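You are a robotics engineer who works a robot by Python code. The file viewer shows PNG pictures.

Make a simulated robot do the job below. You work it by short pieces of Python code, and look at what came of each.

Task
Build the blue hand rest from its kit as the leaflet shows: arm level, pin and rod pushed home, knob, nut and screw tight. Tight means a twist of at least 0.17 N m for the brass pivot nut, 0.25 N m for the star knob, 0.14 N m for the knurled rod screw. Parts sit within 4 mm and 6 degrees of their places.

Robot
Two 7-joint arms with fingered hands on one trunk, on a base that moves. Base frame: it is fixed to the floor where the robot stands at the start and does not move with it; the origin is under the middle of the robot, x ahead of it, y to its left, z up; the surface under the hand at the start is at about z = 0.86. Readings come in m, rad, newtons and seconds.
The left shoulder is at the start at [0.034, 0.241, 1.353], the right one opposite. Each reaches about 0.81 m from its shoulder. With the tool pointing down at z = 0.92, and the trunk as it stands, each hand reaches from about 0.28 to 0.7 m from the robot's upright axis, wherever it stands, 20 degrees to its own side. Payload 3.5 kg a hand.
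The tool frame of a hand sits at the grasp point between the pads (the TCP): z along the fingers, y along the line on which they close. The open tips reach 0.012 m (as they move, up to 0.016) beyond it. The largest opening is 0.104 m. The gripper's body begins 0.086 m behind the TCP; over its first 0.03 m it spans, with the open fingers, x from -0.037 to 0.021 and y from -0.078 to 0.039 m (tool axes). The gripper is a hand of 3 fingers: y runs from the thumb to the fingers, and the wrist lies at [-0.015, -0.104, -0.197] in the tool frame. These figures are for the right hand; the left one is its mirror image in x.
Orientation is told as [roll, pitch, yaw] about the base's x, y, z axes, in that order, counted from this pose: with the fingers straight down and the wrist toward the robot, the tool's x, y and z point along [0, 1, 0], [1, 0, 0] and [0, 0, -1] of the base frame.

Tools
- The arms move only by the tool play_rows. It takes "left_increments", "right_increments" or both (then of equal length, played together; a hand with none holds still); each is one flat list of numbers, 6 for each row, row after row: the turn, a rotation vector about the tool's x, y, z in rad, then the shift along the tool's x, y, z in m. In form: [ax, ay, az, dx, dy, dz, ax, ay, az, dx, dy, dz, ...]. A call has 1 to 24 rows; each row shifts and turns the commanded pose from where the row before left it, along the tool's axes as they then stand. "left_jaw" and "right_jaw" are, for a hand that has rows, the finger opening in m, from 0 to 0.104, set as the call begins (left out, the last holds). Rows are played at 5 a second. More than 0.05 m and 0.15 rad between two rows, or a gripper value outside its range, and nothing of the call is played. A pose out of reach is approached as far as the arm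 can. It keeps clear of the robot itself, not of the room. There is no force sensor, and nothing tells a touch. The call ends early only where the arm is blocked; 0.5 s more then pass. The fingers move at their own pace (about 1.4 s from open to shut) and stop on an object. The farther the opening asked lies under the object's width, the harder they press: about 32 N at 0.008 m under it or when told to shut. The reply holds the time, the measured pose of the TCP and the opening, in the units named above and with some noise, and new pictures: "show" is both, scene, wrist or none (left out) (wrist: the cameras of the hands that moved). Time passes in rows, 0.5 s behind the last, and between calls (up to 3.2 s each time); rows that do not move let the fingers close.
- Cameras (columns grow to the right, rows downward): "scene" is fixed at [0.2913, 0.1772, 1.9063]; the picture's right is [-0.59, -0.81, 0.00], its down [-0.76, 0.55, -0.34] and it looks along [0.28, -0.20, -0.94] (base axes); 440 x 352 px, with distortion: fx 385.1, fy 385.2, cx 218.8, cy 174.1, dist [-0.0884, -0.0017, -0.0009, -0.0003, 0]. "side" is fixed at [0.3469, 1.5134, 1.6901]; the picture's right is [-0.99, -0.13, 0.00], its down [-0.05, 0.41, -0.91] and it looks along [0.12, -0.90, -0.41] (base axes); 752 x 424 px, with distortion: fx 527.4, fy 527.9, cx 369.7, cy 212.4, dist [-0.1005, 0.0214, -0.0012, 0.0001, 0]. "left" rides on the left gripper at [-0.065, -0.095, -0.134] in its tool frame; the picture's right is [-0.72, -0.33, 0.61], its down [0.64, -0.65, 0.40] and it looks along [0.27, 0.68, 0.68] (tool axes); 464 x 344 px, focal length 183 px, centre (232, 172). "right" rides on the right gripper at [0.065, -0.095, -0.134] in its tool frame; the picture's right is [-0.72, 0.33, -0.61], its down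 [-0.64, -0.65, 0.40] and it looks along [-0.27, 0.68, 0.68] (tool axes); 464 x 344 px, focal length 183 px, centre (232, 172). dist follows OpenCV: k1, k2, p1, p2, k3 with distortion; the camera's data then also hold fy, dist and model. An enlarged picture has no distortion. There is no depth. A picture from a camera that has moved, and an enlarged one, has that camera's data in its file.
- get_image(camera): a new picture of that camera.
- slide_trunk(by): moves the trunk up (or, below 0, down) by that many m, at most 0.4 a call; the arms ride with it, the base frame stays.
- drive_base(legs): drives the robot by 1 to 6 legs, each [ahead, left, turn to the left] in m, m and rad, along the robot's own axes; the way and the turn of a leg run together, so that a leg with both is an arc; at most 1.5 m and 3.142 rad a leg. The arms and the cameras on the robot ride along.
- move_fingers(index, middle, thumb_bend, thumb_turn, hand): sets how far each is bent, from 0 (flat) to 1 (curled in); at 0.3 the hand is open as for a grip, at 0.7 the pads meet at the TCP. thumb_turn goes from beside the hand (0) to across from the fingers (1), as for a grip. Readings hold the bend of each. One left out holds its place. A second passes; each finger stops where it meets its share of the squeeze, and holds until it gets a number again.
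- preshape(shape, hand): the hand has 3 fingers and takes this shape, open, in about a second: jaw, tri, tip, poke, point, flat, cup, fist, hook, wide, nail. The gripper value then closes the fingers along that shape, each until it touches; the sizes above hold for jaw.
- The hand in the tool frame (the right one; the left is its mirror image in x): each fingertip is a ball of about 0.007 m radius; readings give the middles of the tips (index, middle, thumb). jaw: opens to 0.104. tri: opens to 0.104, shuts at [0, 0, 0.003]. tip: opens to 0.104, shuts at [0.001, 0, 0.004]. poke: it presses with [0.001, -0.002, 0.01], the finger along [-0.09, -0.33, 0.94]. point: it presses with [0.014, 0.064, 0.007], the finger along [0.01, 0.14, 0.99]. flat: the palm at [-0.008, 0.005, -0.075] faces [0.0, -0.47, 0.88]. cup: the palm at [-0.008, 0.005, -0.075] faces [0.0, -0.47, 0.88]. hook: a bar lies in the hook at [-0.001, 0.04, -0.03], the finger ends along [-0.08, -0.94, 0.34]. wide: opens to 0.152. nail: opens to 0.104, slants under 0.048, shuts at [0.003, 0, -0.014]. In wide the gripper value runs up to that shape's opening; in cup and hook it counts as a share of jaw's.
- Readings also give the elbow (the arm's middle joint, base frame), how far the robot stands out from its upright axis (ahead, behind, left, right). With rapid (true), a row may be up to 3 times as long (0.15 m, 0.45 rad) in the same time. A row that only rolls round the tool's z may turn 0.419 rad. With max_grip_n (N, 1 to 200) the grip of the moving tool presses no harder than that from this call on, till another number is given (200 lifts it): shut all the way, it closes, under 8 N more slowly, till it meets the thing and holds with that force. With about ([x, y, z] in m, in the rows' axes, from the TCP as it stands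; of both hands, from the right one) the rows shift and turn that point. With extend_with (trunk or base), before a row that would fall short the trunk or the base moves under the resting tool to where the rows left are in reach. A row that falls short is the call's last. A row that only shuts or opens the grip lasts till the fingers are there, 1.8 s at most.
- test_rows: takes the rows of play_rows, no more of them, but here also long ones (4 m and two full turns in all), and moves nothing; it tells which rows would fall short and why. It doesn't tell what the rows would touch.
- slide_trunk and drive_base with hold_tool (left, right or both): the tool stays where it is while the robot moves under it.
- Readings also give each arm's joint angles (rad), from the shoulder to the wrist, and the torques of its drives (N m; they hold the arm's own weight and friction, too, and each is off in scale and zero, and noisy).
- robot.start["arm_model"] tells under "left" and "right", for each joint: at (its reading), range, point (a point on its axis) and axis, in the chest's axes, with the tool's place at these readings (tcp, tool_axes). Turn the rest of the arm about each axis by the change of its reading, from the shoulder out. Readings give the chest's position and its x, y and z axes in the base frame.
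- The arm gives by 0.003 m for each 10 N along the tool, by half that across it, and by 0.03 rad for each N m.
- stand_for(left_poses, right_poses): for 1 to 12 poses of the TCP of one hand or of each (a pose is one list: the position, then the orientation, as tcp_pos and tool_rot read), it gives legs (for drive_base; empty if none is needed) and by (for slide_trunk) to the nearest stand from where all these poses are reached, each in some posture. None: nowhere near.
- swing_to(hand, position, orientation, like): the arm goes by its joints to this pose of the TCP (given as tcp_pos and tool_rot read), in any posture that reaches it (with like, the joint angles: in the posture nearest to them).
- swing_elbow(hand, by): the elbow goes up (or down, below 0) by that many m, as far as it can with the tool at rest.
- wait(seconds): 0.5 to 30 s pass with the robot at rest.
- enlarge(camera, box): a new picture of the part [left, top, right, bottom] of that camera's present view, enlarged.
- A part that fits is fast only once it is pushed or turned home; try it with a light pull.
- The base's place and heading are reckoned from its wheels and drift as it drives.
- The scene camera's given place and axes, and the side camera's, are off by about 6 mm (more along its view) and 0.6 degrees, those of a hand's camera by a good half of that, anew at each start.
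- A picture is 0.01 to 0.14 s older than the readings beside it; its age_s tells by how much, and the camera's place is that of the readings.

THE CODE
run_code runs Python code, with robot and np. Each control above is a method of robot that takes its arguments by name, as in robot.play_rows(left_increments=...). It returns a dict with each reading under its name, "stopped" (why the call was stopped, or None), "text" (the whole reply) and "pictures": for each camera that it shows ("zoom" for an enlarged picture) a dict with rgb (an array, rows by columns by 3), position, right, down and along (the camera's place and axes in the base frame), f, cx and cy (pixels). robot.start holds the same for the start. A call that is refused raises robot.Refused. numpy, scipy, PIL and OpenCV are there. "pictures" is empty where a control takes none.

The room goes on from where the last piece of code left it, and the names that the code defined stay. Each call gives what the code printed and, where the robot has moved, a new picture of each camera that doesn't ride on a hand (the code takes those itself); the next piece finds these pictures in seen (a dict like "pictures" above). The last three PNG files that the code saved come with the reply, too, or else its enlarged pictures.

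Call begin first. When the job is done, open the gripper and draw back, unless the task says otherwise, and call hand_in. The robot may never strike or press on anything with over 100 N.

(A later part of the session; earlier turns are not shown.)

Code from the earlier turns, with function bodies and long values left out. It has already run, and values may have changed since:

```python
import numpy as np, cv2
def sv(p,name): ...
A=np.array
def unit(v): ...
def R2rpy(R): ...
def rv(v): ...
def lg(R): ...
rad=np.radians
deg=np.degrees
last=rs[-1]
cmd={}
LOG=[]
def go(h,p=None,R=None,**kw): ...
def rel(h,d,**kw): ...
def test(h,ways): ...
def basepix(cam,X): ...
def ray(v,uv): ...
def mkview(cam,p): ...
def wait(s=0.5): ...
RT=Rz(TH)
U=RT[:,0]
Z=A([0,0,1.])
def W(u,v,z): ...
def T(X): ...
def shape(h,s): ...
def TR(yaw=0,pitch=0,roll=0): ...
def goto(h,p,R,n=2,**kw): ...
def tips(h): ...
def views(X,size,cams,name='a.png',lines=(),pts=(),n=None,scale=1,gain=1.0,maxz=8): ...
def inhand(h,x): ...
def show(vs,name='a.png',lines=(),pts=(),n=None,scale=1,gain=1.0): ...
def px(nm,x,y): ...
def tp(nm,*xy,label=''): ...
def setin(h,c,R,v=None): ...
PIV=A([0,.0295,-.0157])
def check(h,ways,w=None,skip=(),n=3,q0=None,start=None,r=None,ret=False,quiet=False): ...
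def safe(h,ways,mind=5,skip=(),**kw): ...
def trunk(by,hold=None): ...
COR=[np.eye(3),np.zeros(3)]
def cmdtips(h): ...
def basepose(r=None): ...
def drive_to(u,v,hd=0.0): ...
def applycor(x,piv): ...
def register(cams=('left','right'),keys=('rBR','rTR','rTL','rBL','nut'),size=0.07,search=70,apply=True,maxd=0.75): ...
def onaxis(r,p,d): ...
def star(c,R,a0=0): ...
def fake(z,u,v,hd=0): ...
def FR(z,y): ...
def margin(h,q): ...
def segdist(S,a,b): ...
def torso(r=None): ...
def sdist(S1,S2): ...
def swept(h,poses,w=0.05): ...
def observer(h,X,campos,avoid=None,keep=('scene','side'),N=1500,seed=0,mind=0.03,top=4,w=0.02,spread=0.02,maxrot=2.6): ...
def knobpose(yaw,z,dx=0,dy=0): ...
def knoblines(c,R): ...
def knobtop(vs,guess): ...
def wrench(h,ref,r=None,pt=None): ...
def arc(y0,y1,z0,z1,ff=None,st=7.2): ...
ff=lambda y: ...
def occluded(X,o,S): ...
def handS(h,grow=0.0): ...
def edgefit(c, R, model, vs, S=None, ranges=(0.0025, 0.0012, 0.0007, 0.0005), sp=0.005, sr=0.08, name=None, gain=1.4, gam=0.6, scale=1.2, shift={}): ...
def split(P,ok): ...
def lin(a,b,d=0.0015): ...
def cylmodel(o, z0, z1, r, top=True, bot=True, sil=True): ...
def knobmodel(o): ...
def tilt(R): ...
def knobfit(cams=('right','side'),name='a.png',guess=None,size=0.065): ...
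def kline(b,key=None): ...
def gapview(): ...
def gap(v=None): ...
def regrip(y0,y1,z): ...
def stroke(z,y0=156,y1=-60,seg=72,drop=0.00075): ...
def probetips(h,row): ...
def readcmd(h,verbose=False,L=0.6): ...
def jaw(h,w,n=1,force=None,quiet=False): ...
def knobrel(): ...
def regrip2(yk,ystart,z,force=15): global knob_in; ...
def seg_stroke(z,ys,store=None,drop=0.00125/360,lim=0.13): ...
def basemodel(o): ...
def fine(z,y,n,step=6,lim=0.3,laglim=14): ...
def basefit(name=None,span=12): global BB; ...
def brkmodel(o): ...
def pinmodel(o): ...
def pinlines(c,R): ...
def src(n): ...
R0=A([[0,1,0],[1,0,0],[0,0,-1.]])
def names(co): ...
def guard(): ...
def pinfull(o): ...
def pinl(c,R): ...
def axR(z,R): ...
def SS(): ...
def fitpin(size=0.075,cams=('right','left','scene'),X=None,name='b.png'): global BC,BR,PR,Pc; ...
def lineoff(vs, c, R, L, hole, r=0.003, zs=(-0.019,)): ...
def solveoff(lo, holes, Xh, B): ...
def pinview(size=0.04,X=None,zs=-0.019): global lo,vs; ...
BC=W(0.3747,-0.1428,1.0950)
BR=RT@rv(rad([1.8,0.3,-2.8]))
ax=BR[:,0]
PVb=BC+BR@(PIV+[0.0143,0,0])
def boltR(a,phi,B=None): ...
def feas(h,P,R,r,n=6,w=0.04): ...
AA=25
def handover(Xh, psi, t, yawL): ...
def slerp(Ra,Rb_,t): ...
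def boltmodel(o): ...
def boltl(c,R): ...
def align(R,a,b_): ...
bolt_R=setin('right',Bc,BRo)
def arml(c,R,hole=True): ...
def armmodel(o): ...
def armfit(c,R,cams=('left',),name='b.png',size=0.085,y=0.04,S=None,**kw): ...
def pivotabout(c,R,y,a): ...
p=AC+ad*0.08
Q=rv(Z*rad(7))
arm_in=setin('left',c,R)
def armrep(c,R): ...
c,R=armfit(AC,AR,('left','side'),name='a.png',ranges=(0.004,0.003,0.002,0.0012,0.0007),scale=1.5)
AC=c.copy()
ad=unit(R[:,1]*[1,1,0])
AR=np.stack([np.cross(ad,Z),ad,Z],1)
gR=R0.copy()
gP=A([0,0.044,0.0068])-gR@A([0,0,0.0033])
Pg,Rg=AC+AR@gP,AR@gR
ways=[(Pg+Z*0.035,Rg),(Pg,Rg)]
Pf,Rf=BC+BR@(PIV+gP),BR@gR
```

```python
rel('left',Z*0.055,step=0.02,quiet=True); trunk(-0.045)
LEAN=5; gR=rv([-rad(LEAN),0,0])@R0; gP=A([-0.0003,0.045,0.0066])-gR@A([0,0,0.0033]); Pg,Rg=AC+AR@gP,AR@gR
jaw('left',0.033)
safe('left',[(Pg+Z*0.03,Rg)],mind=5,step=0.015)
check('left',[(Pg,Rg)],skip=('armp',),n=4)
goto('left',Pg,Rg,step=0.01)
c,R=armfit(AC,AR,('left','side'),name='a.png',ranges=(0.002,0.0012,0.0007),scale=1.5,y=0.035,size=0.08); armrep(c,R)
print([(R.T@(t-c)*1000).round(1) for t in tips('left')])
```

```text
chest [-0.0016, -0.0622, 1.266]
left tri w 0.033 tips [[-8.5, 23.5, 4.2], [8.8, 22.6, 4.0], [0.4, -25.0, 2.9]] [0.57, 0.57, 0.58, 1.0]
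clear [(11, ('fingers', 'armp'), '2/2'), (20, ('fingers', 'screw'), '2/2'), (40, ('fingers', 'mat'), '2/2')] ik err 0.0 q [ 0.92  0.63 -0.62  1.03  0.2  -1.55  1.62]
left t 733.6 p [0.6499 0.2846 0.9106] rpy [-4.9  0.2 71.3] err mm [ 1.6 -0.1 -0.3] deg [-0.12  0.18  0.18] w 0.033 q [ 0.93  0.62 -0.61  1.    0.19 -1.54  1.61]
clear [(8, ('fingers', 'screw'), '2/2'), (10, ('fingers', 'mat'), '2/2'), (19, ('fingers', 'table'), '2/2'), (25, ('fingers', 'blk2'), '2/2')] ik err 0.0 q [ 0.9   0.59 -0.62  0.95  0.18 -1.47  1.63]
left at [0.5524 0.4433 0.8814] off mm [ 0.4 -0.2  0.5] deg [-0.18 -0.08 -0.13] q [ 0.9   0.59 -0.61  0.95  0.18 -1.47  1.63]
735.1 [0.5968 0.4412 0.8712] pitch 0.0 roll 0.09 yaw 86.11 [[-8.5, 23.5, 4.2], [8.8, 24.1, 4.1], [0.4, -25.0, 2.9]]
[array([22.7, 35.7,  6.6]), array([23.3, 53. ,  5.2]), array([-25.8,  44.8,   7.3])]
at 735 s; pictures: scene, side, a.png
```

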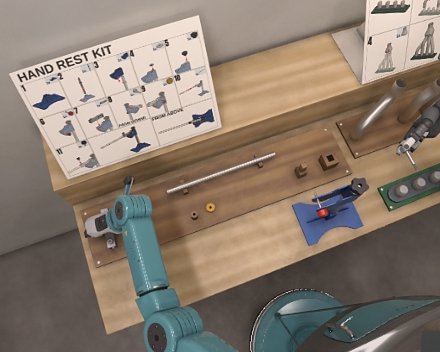

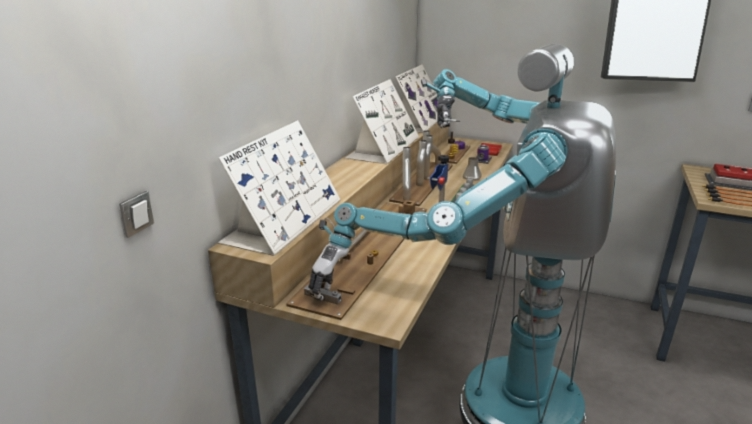

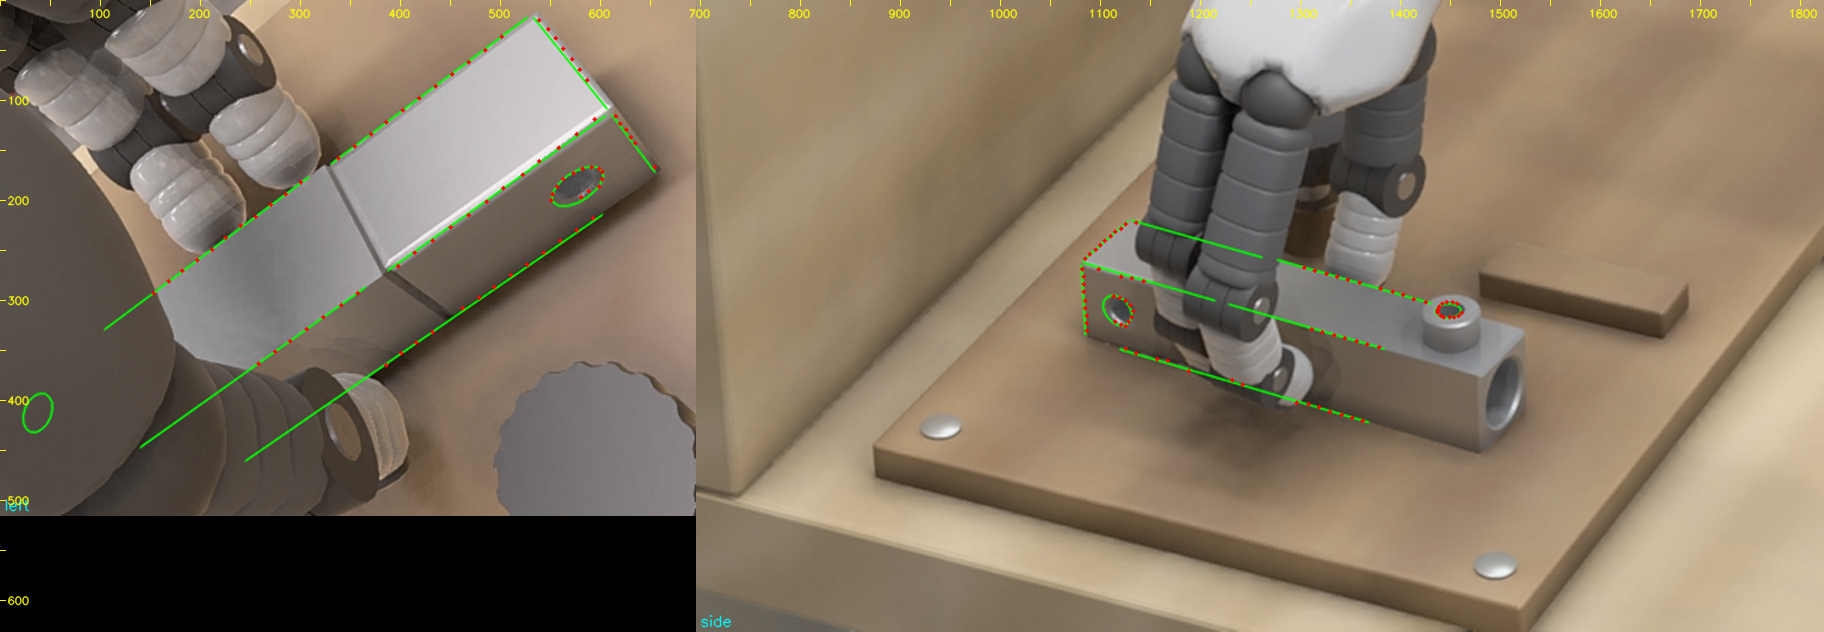

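```python
AC,AR=c,R
Rg=rv(AR[:,1]*rad(-3))@cmd['left'][1]; print('tool z in arm frame',(AR.T@Rg[:,2]).round(3))
go('left',cmd['left'][0],Rg,quiet=True)
print([(AR.T@(t-AC)*1000).round(1) for t in tips('left')])
for w in (0.027,0.023,0.019,0.0155): jaw('left',w)
c,R=armfit(AC,AR,('left','side'),name=None,ranges=(0.002,0.0012,0.0007),y=0.035,size=0.08); arm_in=setin('left',c,R); armrep(c,R)
print([(R.T@(t-c)*1000).round(1) for t in tips('left')])
rel('left',Z*0.015,step=0.005)
c,R=inhand('left',arm_in)
for i in range(3):
    c,R=armfit(c,R,('left','side'),name='a.png',ranges=(0.004,0.003,0.002,0.0012,0.0007),scale=1.5,y=0.035,size=0.08); armrep(c,R)
    if i<2: wait(2)
print([(R.T@(t-c)*1000).round(1) for t in tips('left')])
```

```text
tool z in arm frame [ 0.055 -0.086 -0.995]
[array([24.3, 36.7,  7.1]), array([25. , 53.9,  5.8]), array([-24.1,  45.9,   5.2])]
left tri w 0.0273 tips [[-7.9, 20.3, 3.9], [9.4, 19.6, 3.6], [0.3, -21.9, 2.7]] [0.6, 0.6, 0.6, 1.0]
left tri w 0.0252 tips [[-9.0, 17.6, 2.8], [8.3, 16.7, 2.6], [-0.1, -15.7, 1.1]] [0.63, 0.63, 0.6, 1.0]
left cmd off record by mm [-0.4  0.5 -0.4] deg [-0.05 -0.01  0.03]
left tri w 0.021 tips [[-7.4, 16.7, 2.8], [8.1, 17.2, 2.5], [-0.3, -14.8, 2.1]] [0.63, 0.63, 0.63, 1.0]
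left tri w 0.0195 tips [[-10.1, 16.0, 3.0], [9.3, 16.2, 3.1], [-0.3, -14.8, 2.1]] [0.63, 0.63, 0.63, 1.0]
left cmd off record by mm [-0.7 -0.1  0.2] deg [ 0.04 -0.01 -0.01]
739.1 [0.5969 0.4426 0.8712] pitch 0.1 roll -0.59 yaw 86.07 [[-10.1, 16.0, 3.0], [9.3, 16.2, 3.1], [-0.3, -14.8, 2.1]]
[array([15.3, 35.4,  8.2]), array([15.7, 54.7,  6.4]), array([-15.4,  45.3,   6.3])]
left t 740.2 p [0.6463 0.2859 0.8954] rpy [-5.  -3.  70.9] err mm [-0.6  0.3  0.4] deg [-0.24 -0.03  0.05] w 0.0198 q [ 0.89  0.61 -0.62  1.02  0.13 -1.52  1.65]
740.2 [0.5959 0.4431 0.8841] pitch 1.37 roll 0.14 yaw 87.61 [[-8.0, 16.9, 3.1], [8.8, 16.6, 3.6], [-1.3, -16.3, 2.0]]
742.2 [0.5958 0.4413 0.8828] pitch 2.87 roll 0.85 yaw 86.53 [[-7.4, 16.1, 4.1], [7.7, 15.8, 4.6], [-0.8, -16.1, 2.9]]
744.2 [0.5957 0.4403 0.8821] pitch 3.31 roll 0.89 yaw 85.43 [[-8.3, 15.4, 4.0], [7.7, 15.8, 4.6], [-0.4, -15.8, 3.9]]
[array([16. , 37.8,  8.3]), array([16.3, 53.6,  5.4]), array([-15.2,  45.3,   6.1])]
at 744 s; pictures: scene, side, a.png
```

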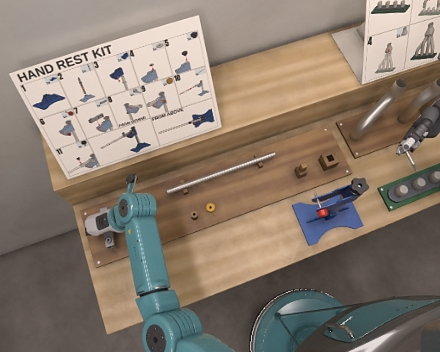

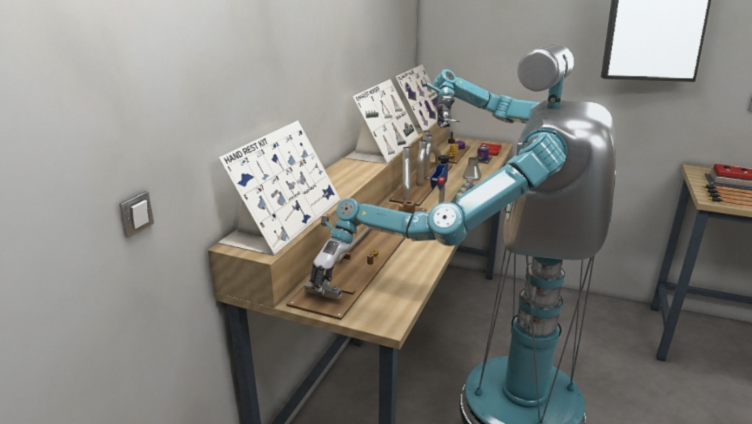

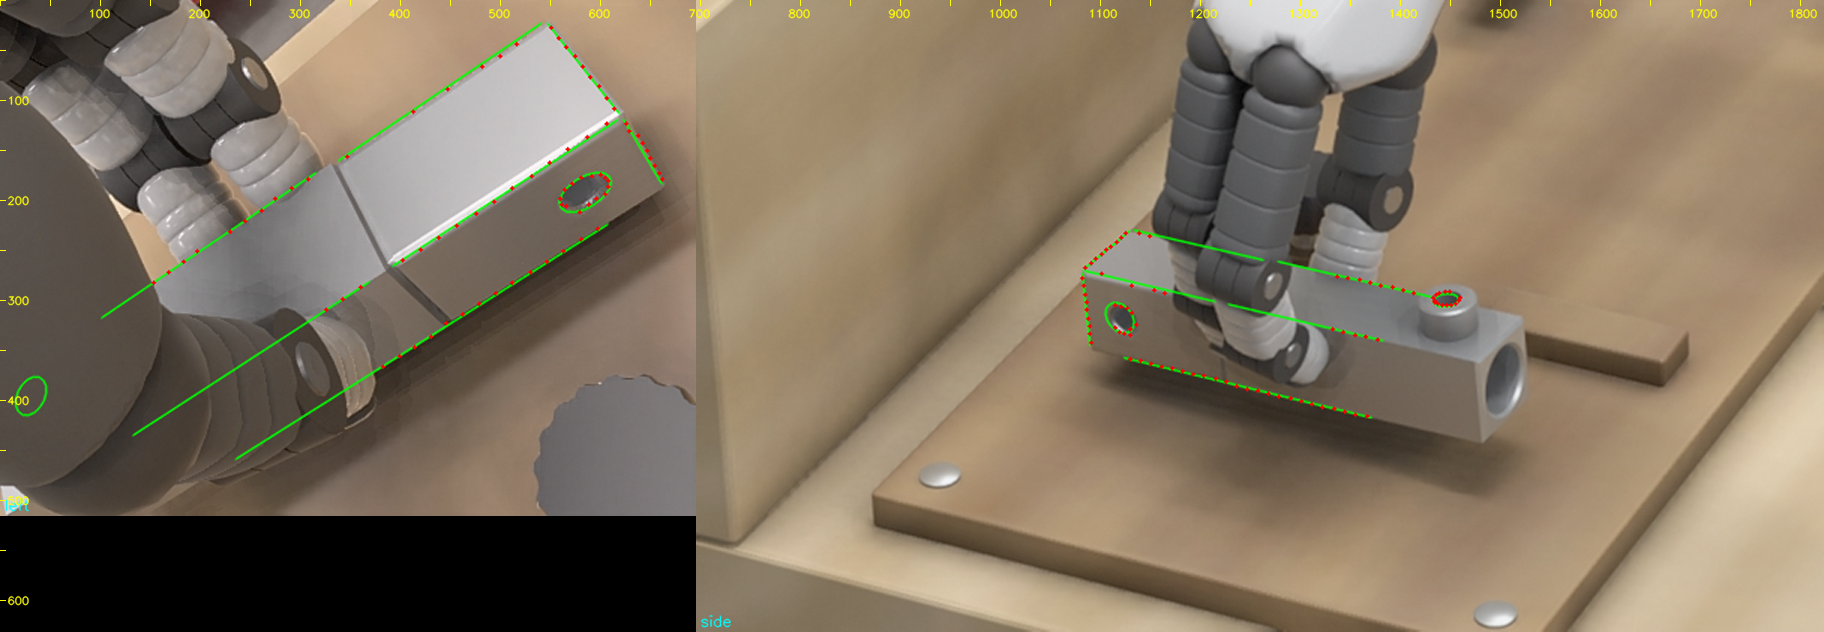

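```python
for i in range(4):
    wait(1.5)
    c,R=armfit(c,R,('left','side'),name='a.png',ranges=(0.003,0.002,0.0012,0.0007),scale=1.5,y=0.035,size=0.08); armrep(c,R)
print([(R.T@(t-c)*1000).round(1) for t in tips('left')])
```

```text
745.7 [0.5957 0.4404 0.8821] pitch 3.34 roll 0.92 yaw 85.48 [[-8.3, 15.4, 4.0], [7.7, 15.8, 4.6], [-0.4, -15.8, 3.9]]
747.2 [0.5959 0.4411 0.8806] pitch 4.85 roll -0.64 yaw 86.5 [[-9.6, 16.8, 3.3], [7.5, 16.3, 5.0], [-0.9, -16.0, 3.0]]
749.5 [0.5946 0.4405 0.8765] pitch 9.16 roll -0.55 yaw 85.59 [[-9.6, 16.8, 3.3], [7.9, 16.7, 5.2], [-0.3, -16.5, 3.1]]
751.0 [0.594  0.4413 0.8732] pitch 12.33 roll -2.05 yaw 86.9 [[-9.6, 16.8, 3.3], [8.4, 15.7, 3.4], [-0.3, -16.5, 3.1]]
[array([16.6, 37.4, 13.6]), array([16.1, 54.6,  8.1]), array([-16.2,  46.5,   8. ])]
at 751 s; pictures: scene, side, a.png
```

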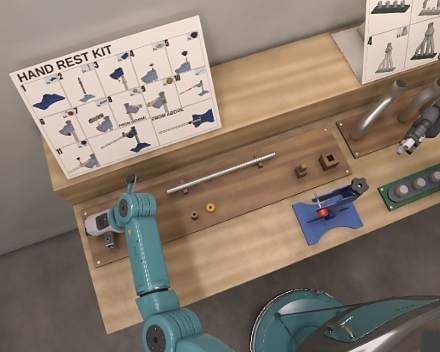

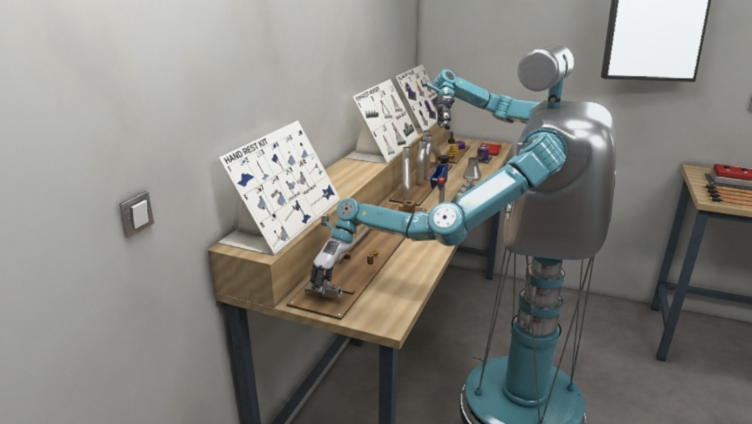

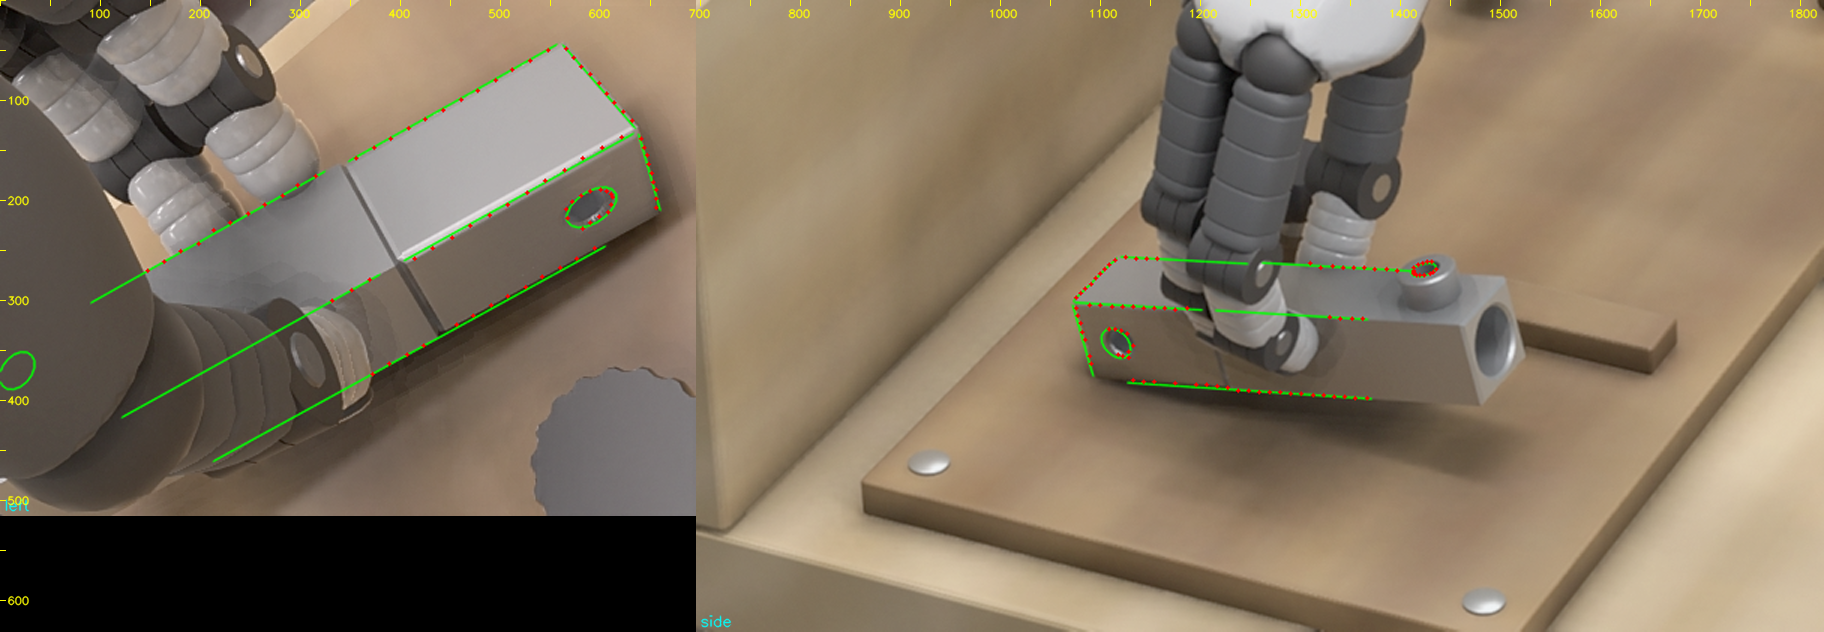

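```python
print(last['right_width'],last['right_fingertips'])
Bc,BRo=inhand('right',bolt_R)
vs=views(Bc+BRo[:,2]*0.015,0.10,['right','scene','side'],name='a.png',scale=1.15,gain=1.2)
sv(robot.enlarge(camera='side',box=[420,300,640,424])['pictures']['zoom']['rgb'],'b.png')
sv(robot.enlarge(camera='scene',box=[260,110,440,254])['pictures']['zoom']['rgb'],'c.png')
for l in LOG[-14:]:
    r=[x for x in l if isinstance(x,dict)]
    print(l[0] if not r else (r[0]['clock'],r[0]['right_width'],r[0]['right_fingertips']))
```

```text
0.007 [[0.0011, 0.0091, 0.0043], [-0.0089, -0.0035, -0.0464], [0.0, -0.0114, 0.003]]
(734.8, 0.0121, [[0.0006, 0.0116, 0.0038], [-0.0078, -0.0029, -0.0587], [0.0008, -0.0142, 0.002]])
(735.1, 0.0121, [[0.0006, 0.0116, 0.0038], [-0.0078, -0.0029, -0.0587], [0.0008, -0.0142, 0.002]])
(735.9, 0.0121, [[0.0006, 0.0116, 0.0038], [-0.0078, -0.0029, -0.0587], [0.0008, -0.0142, 0.002]])
(736.8, 0.0121, [[0.0006, 0.0116, 0.0038], [-0.0078, -0.0029, -0.0587], [0.0008, -0.0142, 0.002]])
(737.7, 0.0121, [[0.0006, 0.0116, 0.0038], [-0.0078, -0.0029, -0.0587], [0.0008, -0.0142, 0.002]])
(738.4, 0.0121, [[0.0006, 0.0116, 0.0038], [-0.0078, -0.0029, -0.0587], [0.0008, -0.0142, 0.002]])
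(739.1, 0.0121, [[0.0006, 0.0116, 0.0038], [-0.0078, -0.0029, -0.0587], [0.0008, -0.0142, 0.002]])
(740.2, 0.012, [[0.0006, 0.0116, 0.0038], [-0.0078, -0.0029, -0.0587], [-0.0006, -0.0128, 0.002]])
(742.2, 0.0112, [[0.0006, 0.0116, 0.0038], [-0.0078, -0.0029, -0.0587], [0.0001, -0.0137, 0.0032]])
(744.2, 0.0112, [[0.0006, 0.0116, 0.0038], [-0.0078, -0.0029, -0.0587], [0.0001, -0.0137, 0.0032]])
(745.7, 0.0112, [[0.0006, 0.0116, 0.0038], [-0.0078, -0.0029, -0.0587], [0.0001, -0.0137, 0.0032]])
(747.2, 0.0109, [[0.0059, 0.002, 0.0015], [-0.0078, -0.0029, -0.0587], [-0.0022, -0.0039, -0.0006]])
(749.5, 0.007, [[0.0011, 0.0091, 0.0043], [-0.0089, -0.0035, -0.0464], [0.0, -0.0114, 0.003]])
(751.0, 0.007, [[0.0011, 0.0091, 0.0043], [-0.0089, -0.0035, -0.0464], [0.0, -0.0114, 0.003]])
at 751 s; pictures: a.png, b.png, c.png
```

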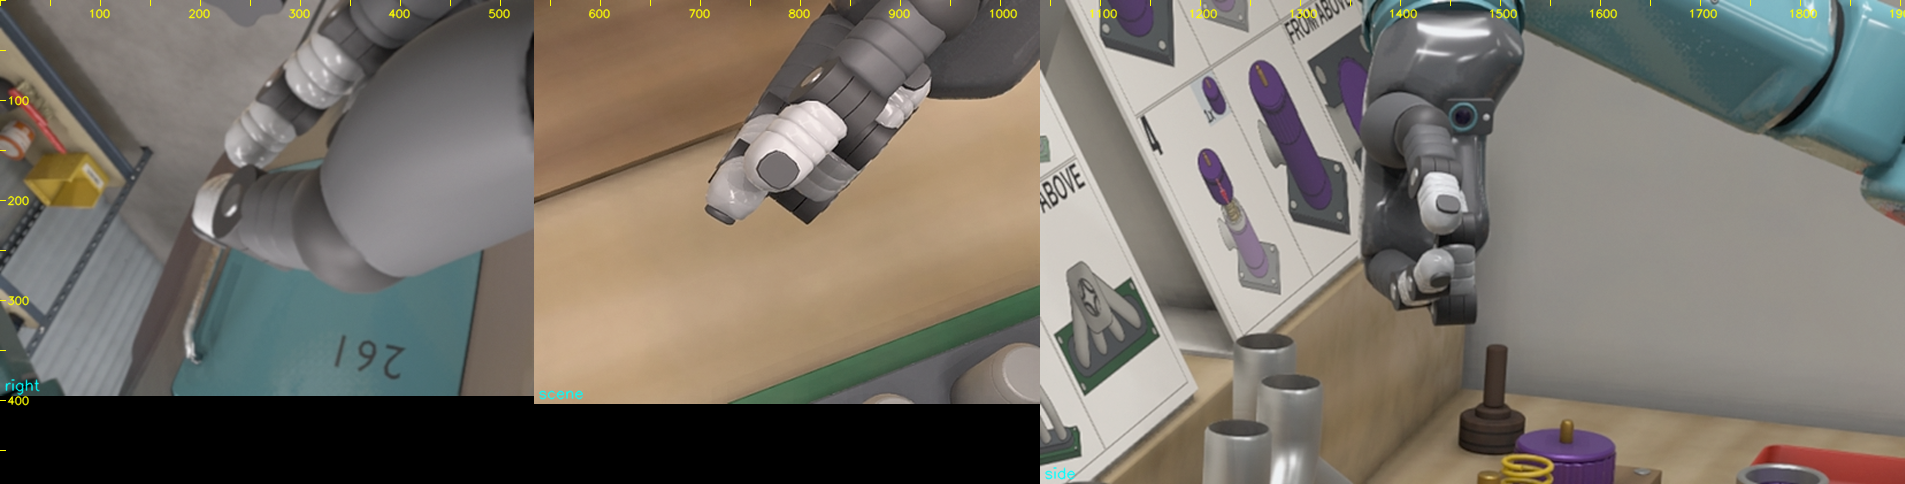

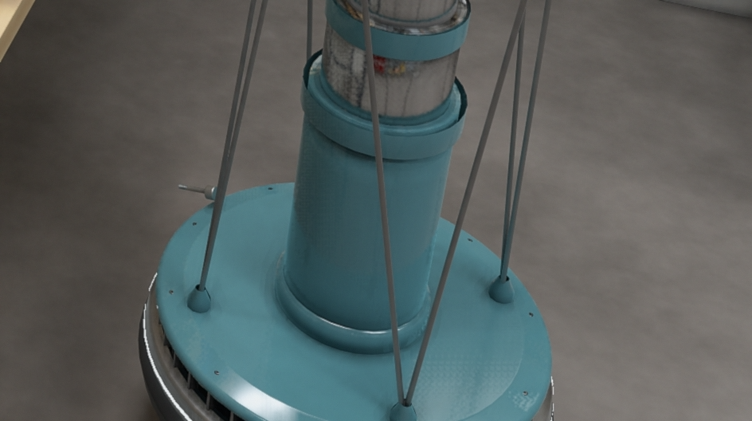

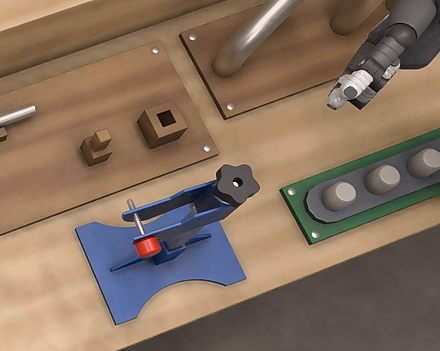

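```python
rel('left',-Z*0.0125,step=0.004,quiet=True)
jaw('left',0.026); jaw('left',0.034)
rel('left',Z*0.04,step=0.012,quiet=True)
c,R=armfit(AC,AR,('left','side'),name='a.png',ranges=(0.004,0.003,0.002,0.0012,0.0007),scale=1.5); armrep(c,R)
AC=c.copy(); AC[2]=0.871; ad=unit(R[:,1]*[1,1,0]); AR=np.stack([np.cross(ad,Z),ad,Z],1)
v=mkview('side',robot.enlarge(camera='side',box=[420,320,545,390])['pictures']['zoom']); show({'side':v},'b.png',scale=1.5,gain=1.4)
```

```text
left tri w 0.0256 tips [[-9.5, 19.5, 3.6], [8.6, 20.0, 3.9], [0.5, -19.8, 2.9]] [0.6, 0.6, 0.6, 1.0]
left tri w 0.0332 tips [[-9.9, 24.3, 4.4], [8.9, 23.5, 3.9], [0.4, -24.3, 3.0]] [0.57, 0.57, 0.57, 1.0]
755.2 [0.5975 0.4417 0.8712] pitch 0.04 roll -0.15 yaw 86.94 [[-9.9, 24.3, 4.4], [8.9, 23.5, 3.9], [0.9, -25.2, 3.3]]
at 755 s; pictures: scene, side, a.png, b.png
```

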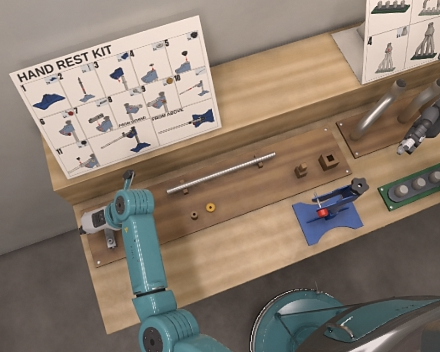

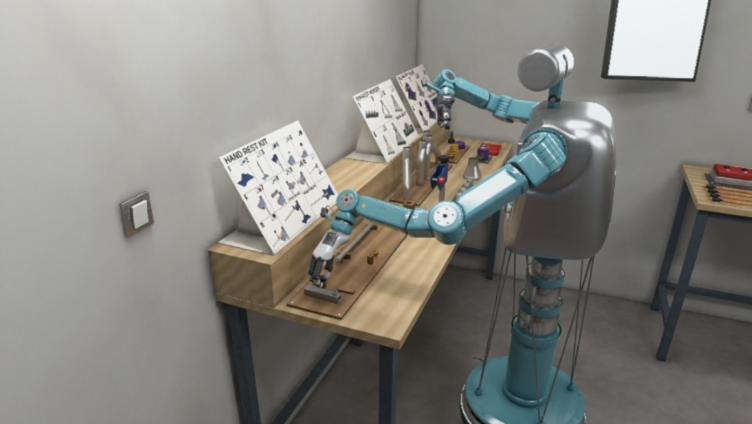

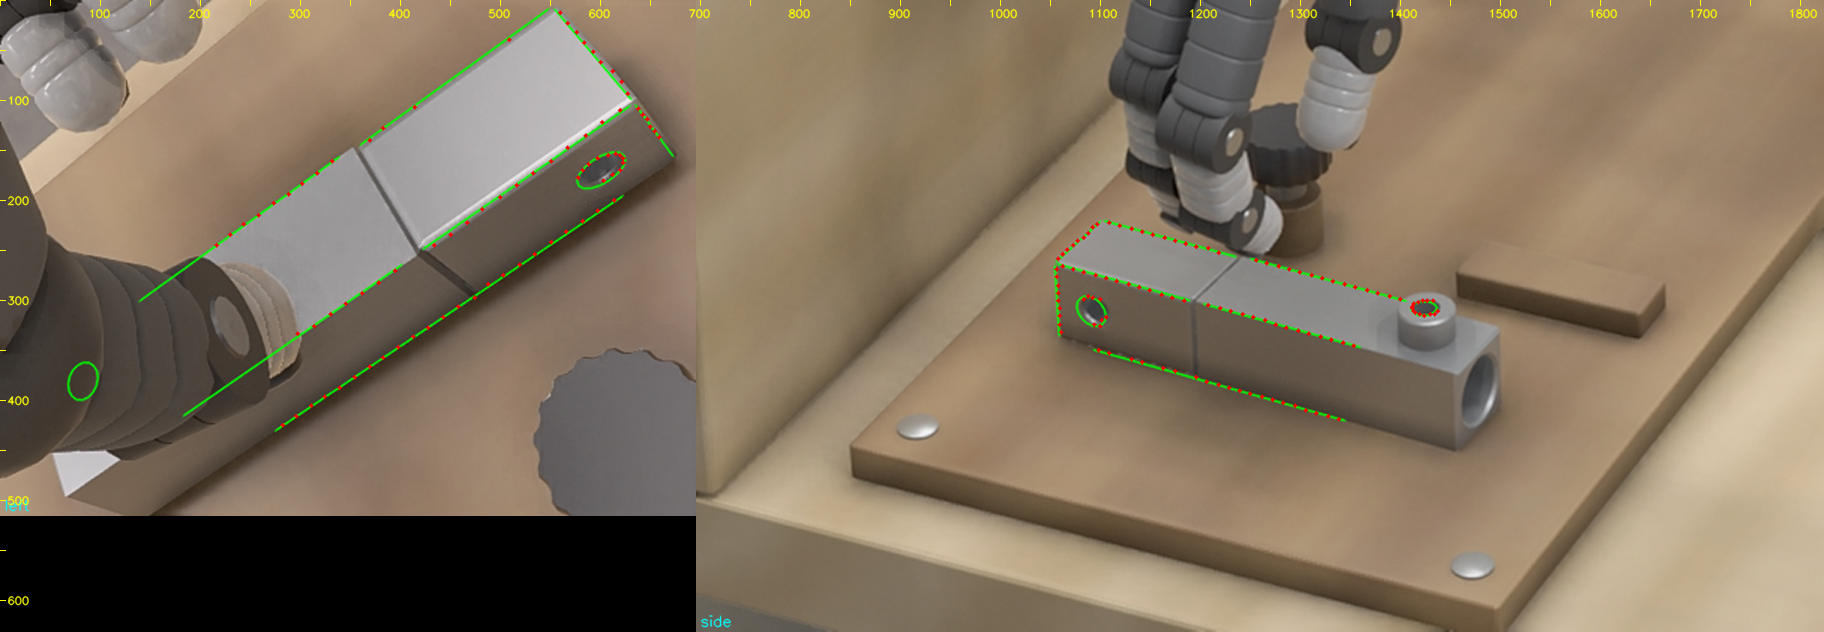

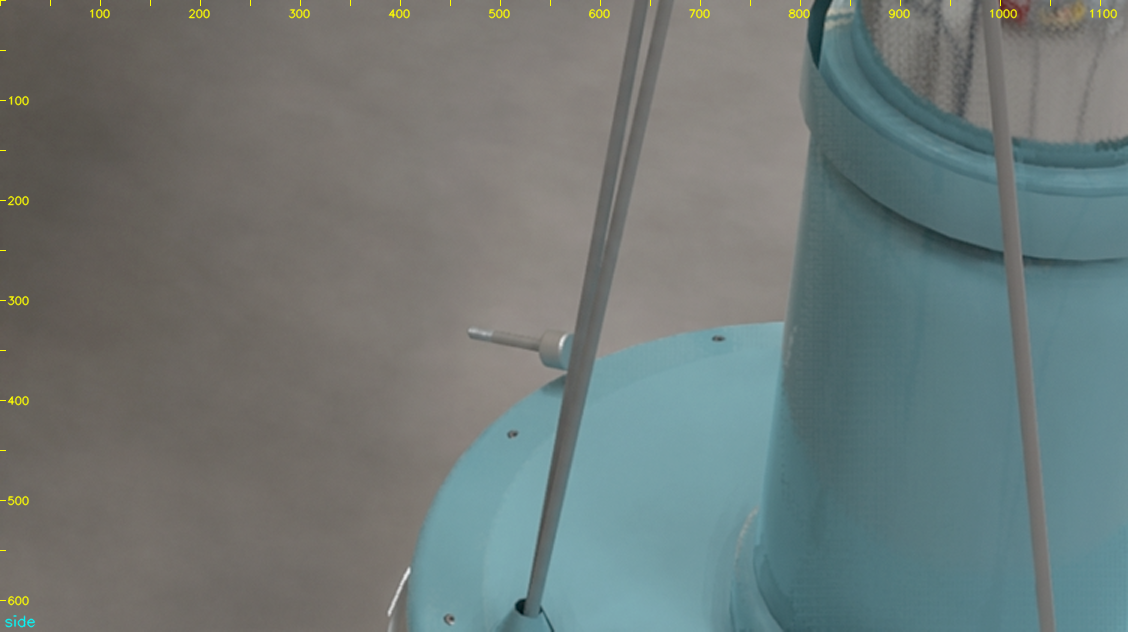

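```python
vb,uvh=px('b',557,350); _,uvt=px('b',470,331)
o,d=ray(vb,uvh); print('f',vb['f']*1.5)
for z in (0.009,0.15,0.2,0.25,0.3):
    X=o+d*(z-o[2])/d[2]; dep=(X-o)@vb['R'][:,2]; print(z,T(X).round(3),'head px',round(0.0175/dep*vb['f']*1.5,1),'scene',basepix('scene',X)[0].round(0),'right',basepix('right',X)[0].round(0),'left',basepix('left',X)[0].round(0))
print('base',T(basepose()[0]),last['stands out'])
X=o+d*(0.25-o[2])/d[2]
vs=views(X,0.4,['scene','right','left'],name='a.png',scale=1.3,gain=1.4,lines=[lin(o+d*(0-o[2])/d[2],o+d*(0.35-o[2])/d[2])])
```

```text
f 4518.449929167097
0.009 [ 0.212 -0.508  0.009] head px 31.4 scene [361. 262.] right [382.  38.] left [1068. 1918.]
0.15 [ 0.19  -0.335  0.15 ] head px 34.3 scene [341. 276.] right [345.  65.] left [ 713. 1361.]
0.2 [ 0.182 -0.273  0.2  ] head px 35.4 scene [332. 282.] right [331.  74.] left [ 622. 1219.]
0.25 [ 0.174 -0.212  0.25 ] head px 36.6 scene [324. 289.] right [318.  84.] left [ 543. 1096.]
0.3 [ 0.166 -0.151  0.3  ] head px 38.0 scene [314. 295.] right [305.  93.] left [475. 989.]
base [-0.0175 -0.0656  0.    ] [0.632, 0.24, 0.562, 0.543]
at 755 s; pictures: a.png
```

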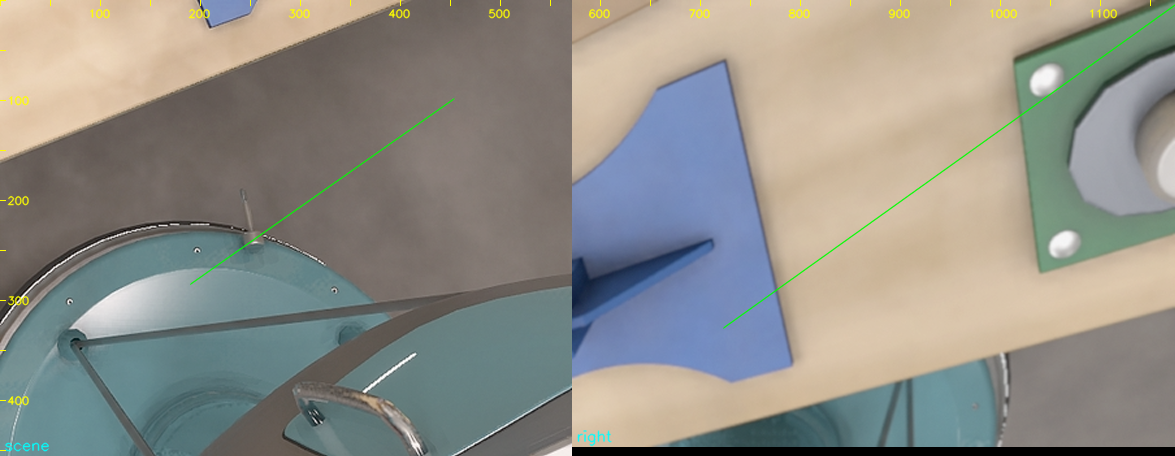

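```python
X=o+d*(0.265-o[2])/d[2]
vs=views(X+U*0.02,0.12,['scene','side'],name='a.png',scale=1.6,gain=1.5)
wait(2)
vs2=views(X+U*0.02,0.12,['scene','side'],name='b.png',scale=1.6,gain=1.5)
print(last['chest position'],last['chest axes'],last['trunk travel left (down, up)'] if 'trunk travel left (down, up)' in last else list(last.keys()))
```

```text
[-0.0005, -0.0623, 1.2672] [[0.9643, -0.2509, -0.0842], [0.2518, 0.9678, 0.0], [0.0815, -0.0212, 0.9965]] [-0.361, 0.393]
at 757 s; pictures: scene, side, a.png, b.png
```

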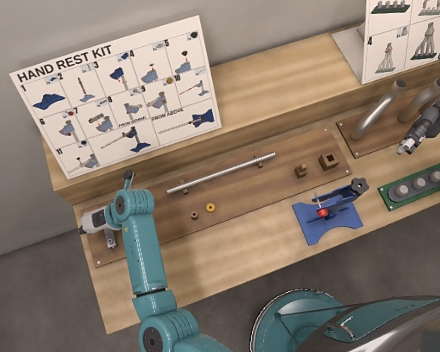

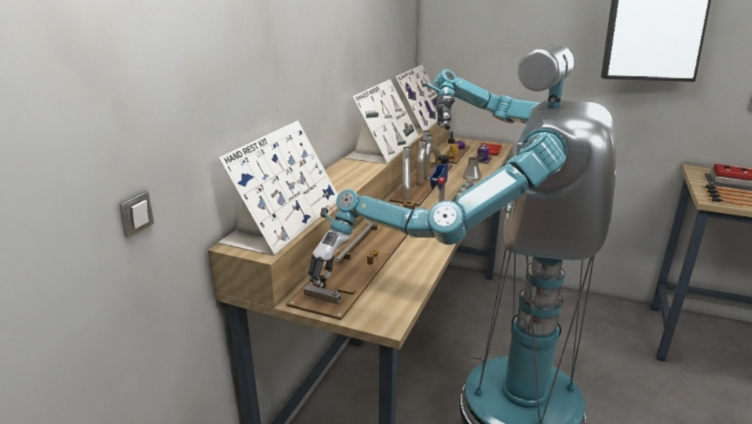

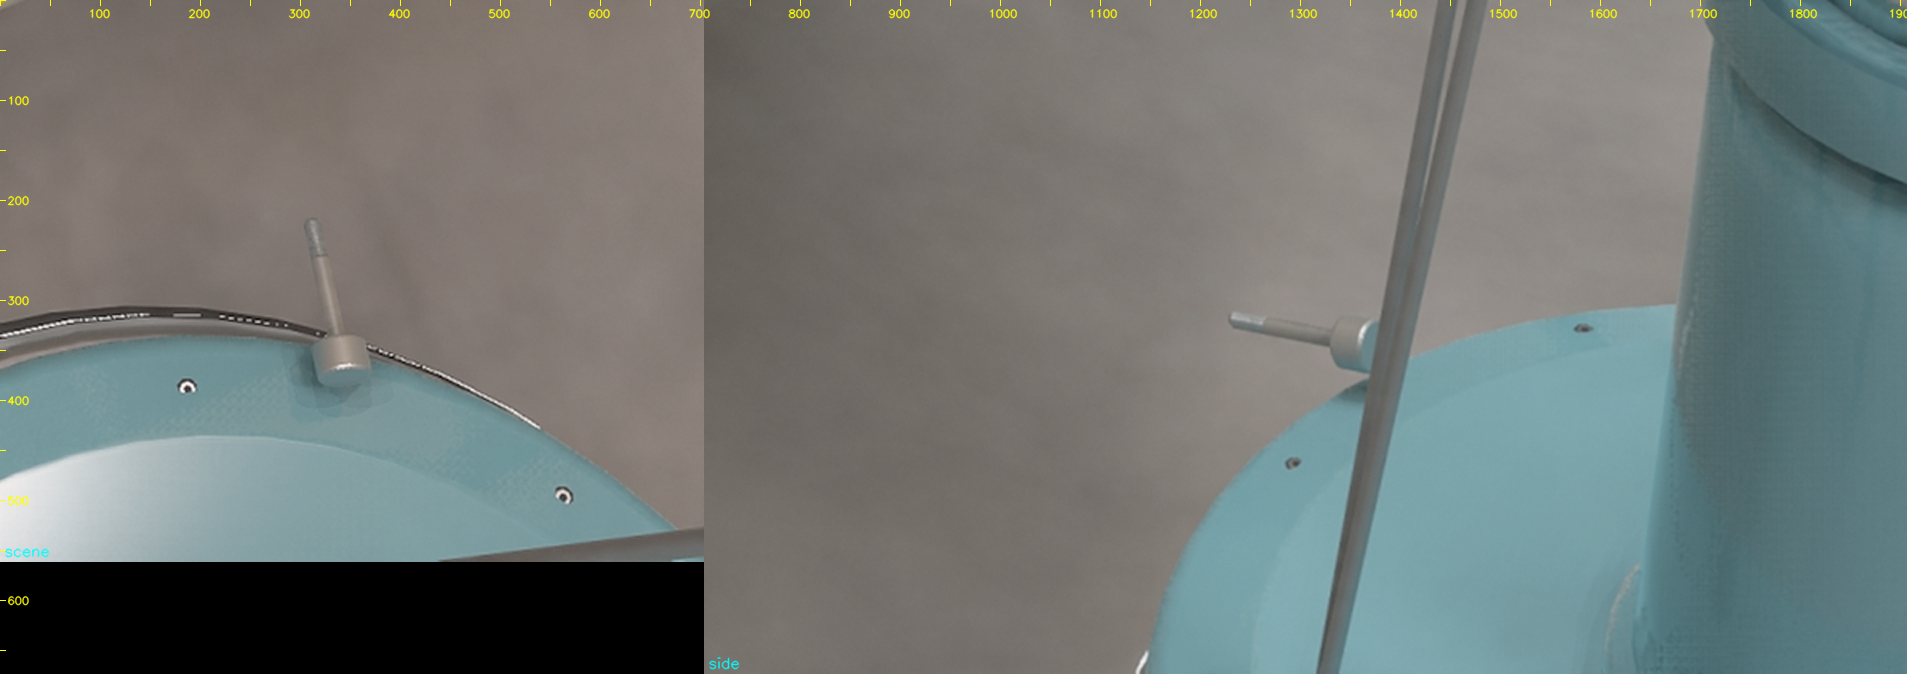

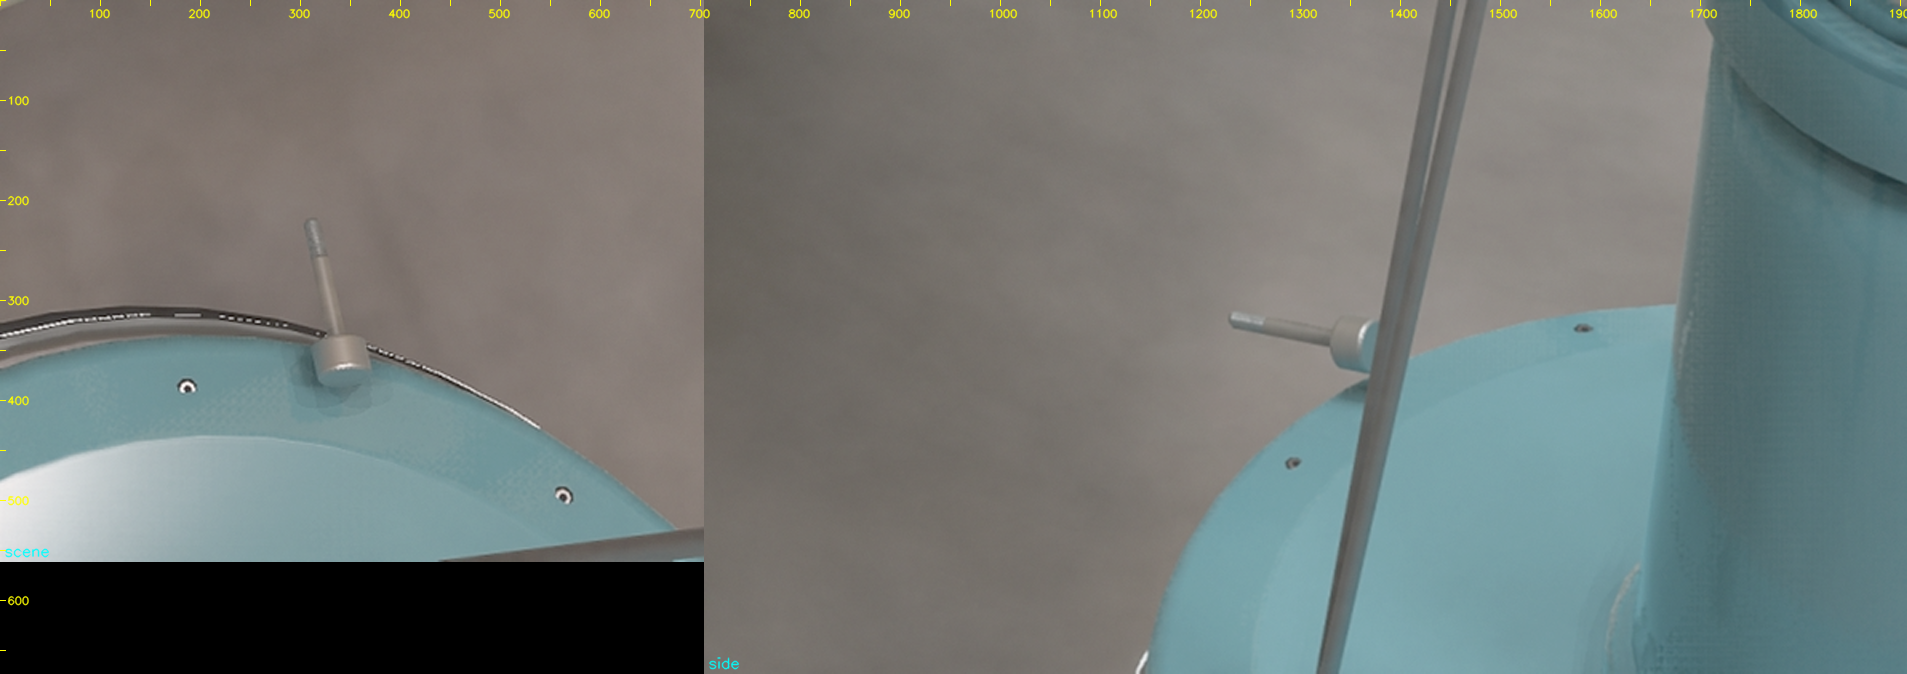

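```python
Ft=tp('b',(311,220),(1230,318),label='tip'); Fe=tp('b',(344,375),(1374,347),label='head end')
ob_,Rb_=basepose(); print('len',np.linalg.norm(Ft-Fe),'rel base head',(Rb_.T@(Fe-ob_)).round(3),'tip',(Rb_.T@(Ft-ob_)).round(3),'r',np.linalg.norm((Fe-ob_)[:2]),np.linalg.norm((Ft-ob_)[:2]))
def toraw(P,R): return [float(x) for x in COR[0].T@(P-COR[1])]+[float(x) for x in R2rpy(COR[0].T@R)]
Fm=Fe+0.65*(Ft-Fe)
for nm,P,R in (('base y90',Fm,TR(90)),('base y-90',Fm,TR(-90)),('base y0',Fm,TR(0)),('floor',W(0.15,-0.45,0.012),TR(0)),('floor2',W(0.15,-0.45,0.012),TR(0,-30))):
    for h in ('right','left'):
        try: r=robot.stand_for(**{h+'_poses':[toraw(P,R)]}); print(nm,h,r['text'][:300].replace('\n',' | '))
        except Exception as e: print(nm,h,'ERR',e)
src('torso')
for l in LOG[:1]: print(l)
```

```text
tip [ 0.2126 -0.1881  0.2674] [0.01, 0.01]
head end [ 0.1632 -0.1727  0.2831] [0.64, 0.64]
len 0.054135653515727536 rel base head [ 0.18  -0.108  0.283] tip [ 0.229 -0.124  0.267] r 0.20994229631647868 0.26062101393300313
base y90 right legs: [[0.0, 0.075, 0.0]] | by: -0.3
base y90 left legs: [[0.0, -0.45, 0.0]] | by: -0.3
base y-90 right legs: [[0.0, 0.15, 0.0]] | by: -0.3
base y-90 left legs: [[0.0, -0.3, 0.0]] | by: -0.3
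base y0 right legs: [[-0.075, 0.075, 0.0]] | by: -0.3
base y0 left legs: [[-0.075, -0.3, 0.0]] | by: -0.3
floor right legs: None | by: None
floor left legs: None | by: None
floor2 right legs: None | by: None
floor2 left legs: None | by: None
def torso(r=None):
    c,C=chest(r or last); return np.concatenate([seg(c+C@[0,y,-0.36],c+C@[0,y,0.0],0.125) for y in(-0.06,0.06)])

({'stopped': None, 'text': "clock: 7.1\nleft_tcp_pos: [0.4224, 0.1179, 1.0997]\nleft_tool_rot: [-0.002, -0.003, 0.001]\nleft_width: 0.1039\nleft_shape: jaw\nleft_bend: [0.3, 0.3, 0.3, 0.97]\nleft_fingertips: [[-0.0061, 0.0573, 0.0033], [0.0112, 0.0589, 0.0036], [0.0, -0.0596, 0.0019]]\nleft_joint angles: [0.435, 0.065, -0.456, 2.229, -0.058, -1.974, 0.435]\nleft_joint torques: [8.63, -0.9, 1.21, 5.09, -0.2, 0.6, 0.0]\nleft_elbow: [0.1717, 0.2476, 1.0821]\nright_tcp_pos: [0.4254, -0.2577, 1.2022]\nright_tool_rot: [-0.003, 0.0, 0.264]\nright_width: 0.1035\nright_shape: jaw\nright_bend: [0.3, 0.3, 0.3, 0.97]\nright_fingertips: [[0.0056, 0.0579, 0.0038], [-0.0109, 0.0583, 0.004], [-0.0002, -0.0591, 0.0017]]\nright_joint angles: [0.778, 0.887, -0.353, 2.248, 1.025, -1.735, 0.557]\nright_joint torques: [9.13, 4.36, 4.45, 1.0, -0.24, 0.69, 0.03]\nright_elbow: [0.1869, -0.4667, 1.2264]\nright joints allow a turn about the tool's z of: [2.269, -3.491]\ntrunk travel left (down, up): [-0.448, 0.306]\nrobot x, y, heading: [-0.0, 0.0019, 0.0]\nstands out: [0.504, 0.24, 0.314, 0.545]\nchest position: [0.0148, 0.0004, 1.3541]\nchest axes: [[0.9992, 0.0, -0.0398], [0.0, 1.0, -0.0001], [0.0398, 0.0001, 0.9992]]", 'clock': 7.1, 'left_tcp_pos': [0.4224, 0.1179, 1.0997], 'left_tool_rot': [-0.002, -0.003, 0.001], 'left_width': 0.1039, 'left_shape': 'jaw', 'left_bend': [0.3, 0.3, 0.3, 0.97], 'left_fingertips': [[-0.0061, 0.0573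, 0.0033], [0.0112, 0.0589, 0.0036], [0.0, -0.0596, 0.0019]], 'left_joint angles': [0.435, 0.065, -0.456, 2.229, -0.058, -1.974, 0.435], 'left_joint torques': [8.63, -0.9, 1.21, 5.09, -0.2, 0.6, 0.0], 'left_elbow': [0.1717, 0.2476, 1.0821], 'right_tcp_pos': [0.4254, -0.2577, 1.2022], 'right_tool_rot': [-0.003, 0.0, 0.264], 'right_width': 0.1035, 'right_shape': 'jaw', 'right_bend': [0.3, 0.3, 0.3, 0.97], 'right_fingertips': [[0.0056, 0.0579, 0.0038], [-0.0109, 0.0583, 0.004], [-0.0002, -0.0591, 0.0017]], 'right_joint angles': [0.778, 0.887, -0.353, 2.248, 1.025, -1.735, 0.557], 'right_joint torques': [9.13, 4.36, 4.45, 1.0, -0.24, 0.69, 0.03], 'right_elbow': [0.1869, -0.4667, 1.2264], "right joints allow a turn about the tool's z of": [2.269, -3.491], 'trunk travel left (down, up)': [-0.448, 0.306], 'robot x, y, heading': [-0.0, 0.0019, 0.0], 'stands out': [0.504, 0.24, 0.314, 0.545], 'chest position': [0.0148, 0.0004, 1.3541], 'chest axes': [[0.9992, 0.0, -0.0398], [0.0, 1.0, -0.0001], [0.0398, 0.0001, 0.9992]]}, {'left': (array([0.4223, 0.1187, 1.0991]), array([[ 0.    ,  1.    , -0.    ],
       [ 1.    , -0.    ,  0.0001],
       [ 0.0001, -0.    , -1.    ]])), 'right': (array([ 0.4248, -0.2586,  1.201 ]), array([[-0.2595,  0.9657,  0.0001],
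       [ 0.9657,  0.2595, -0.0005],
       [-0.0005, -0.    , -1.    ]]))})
at 757 s; pictures: scene, side
```

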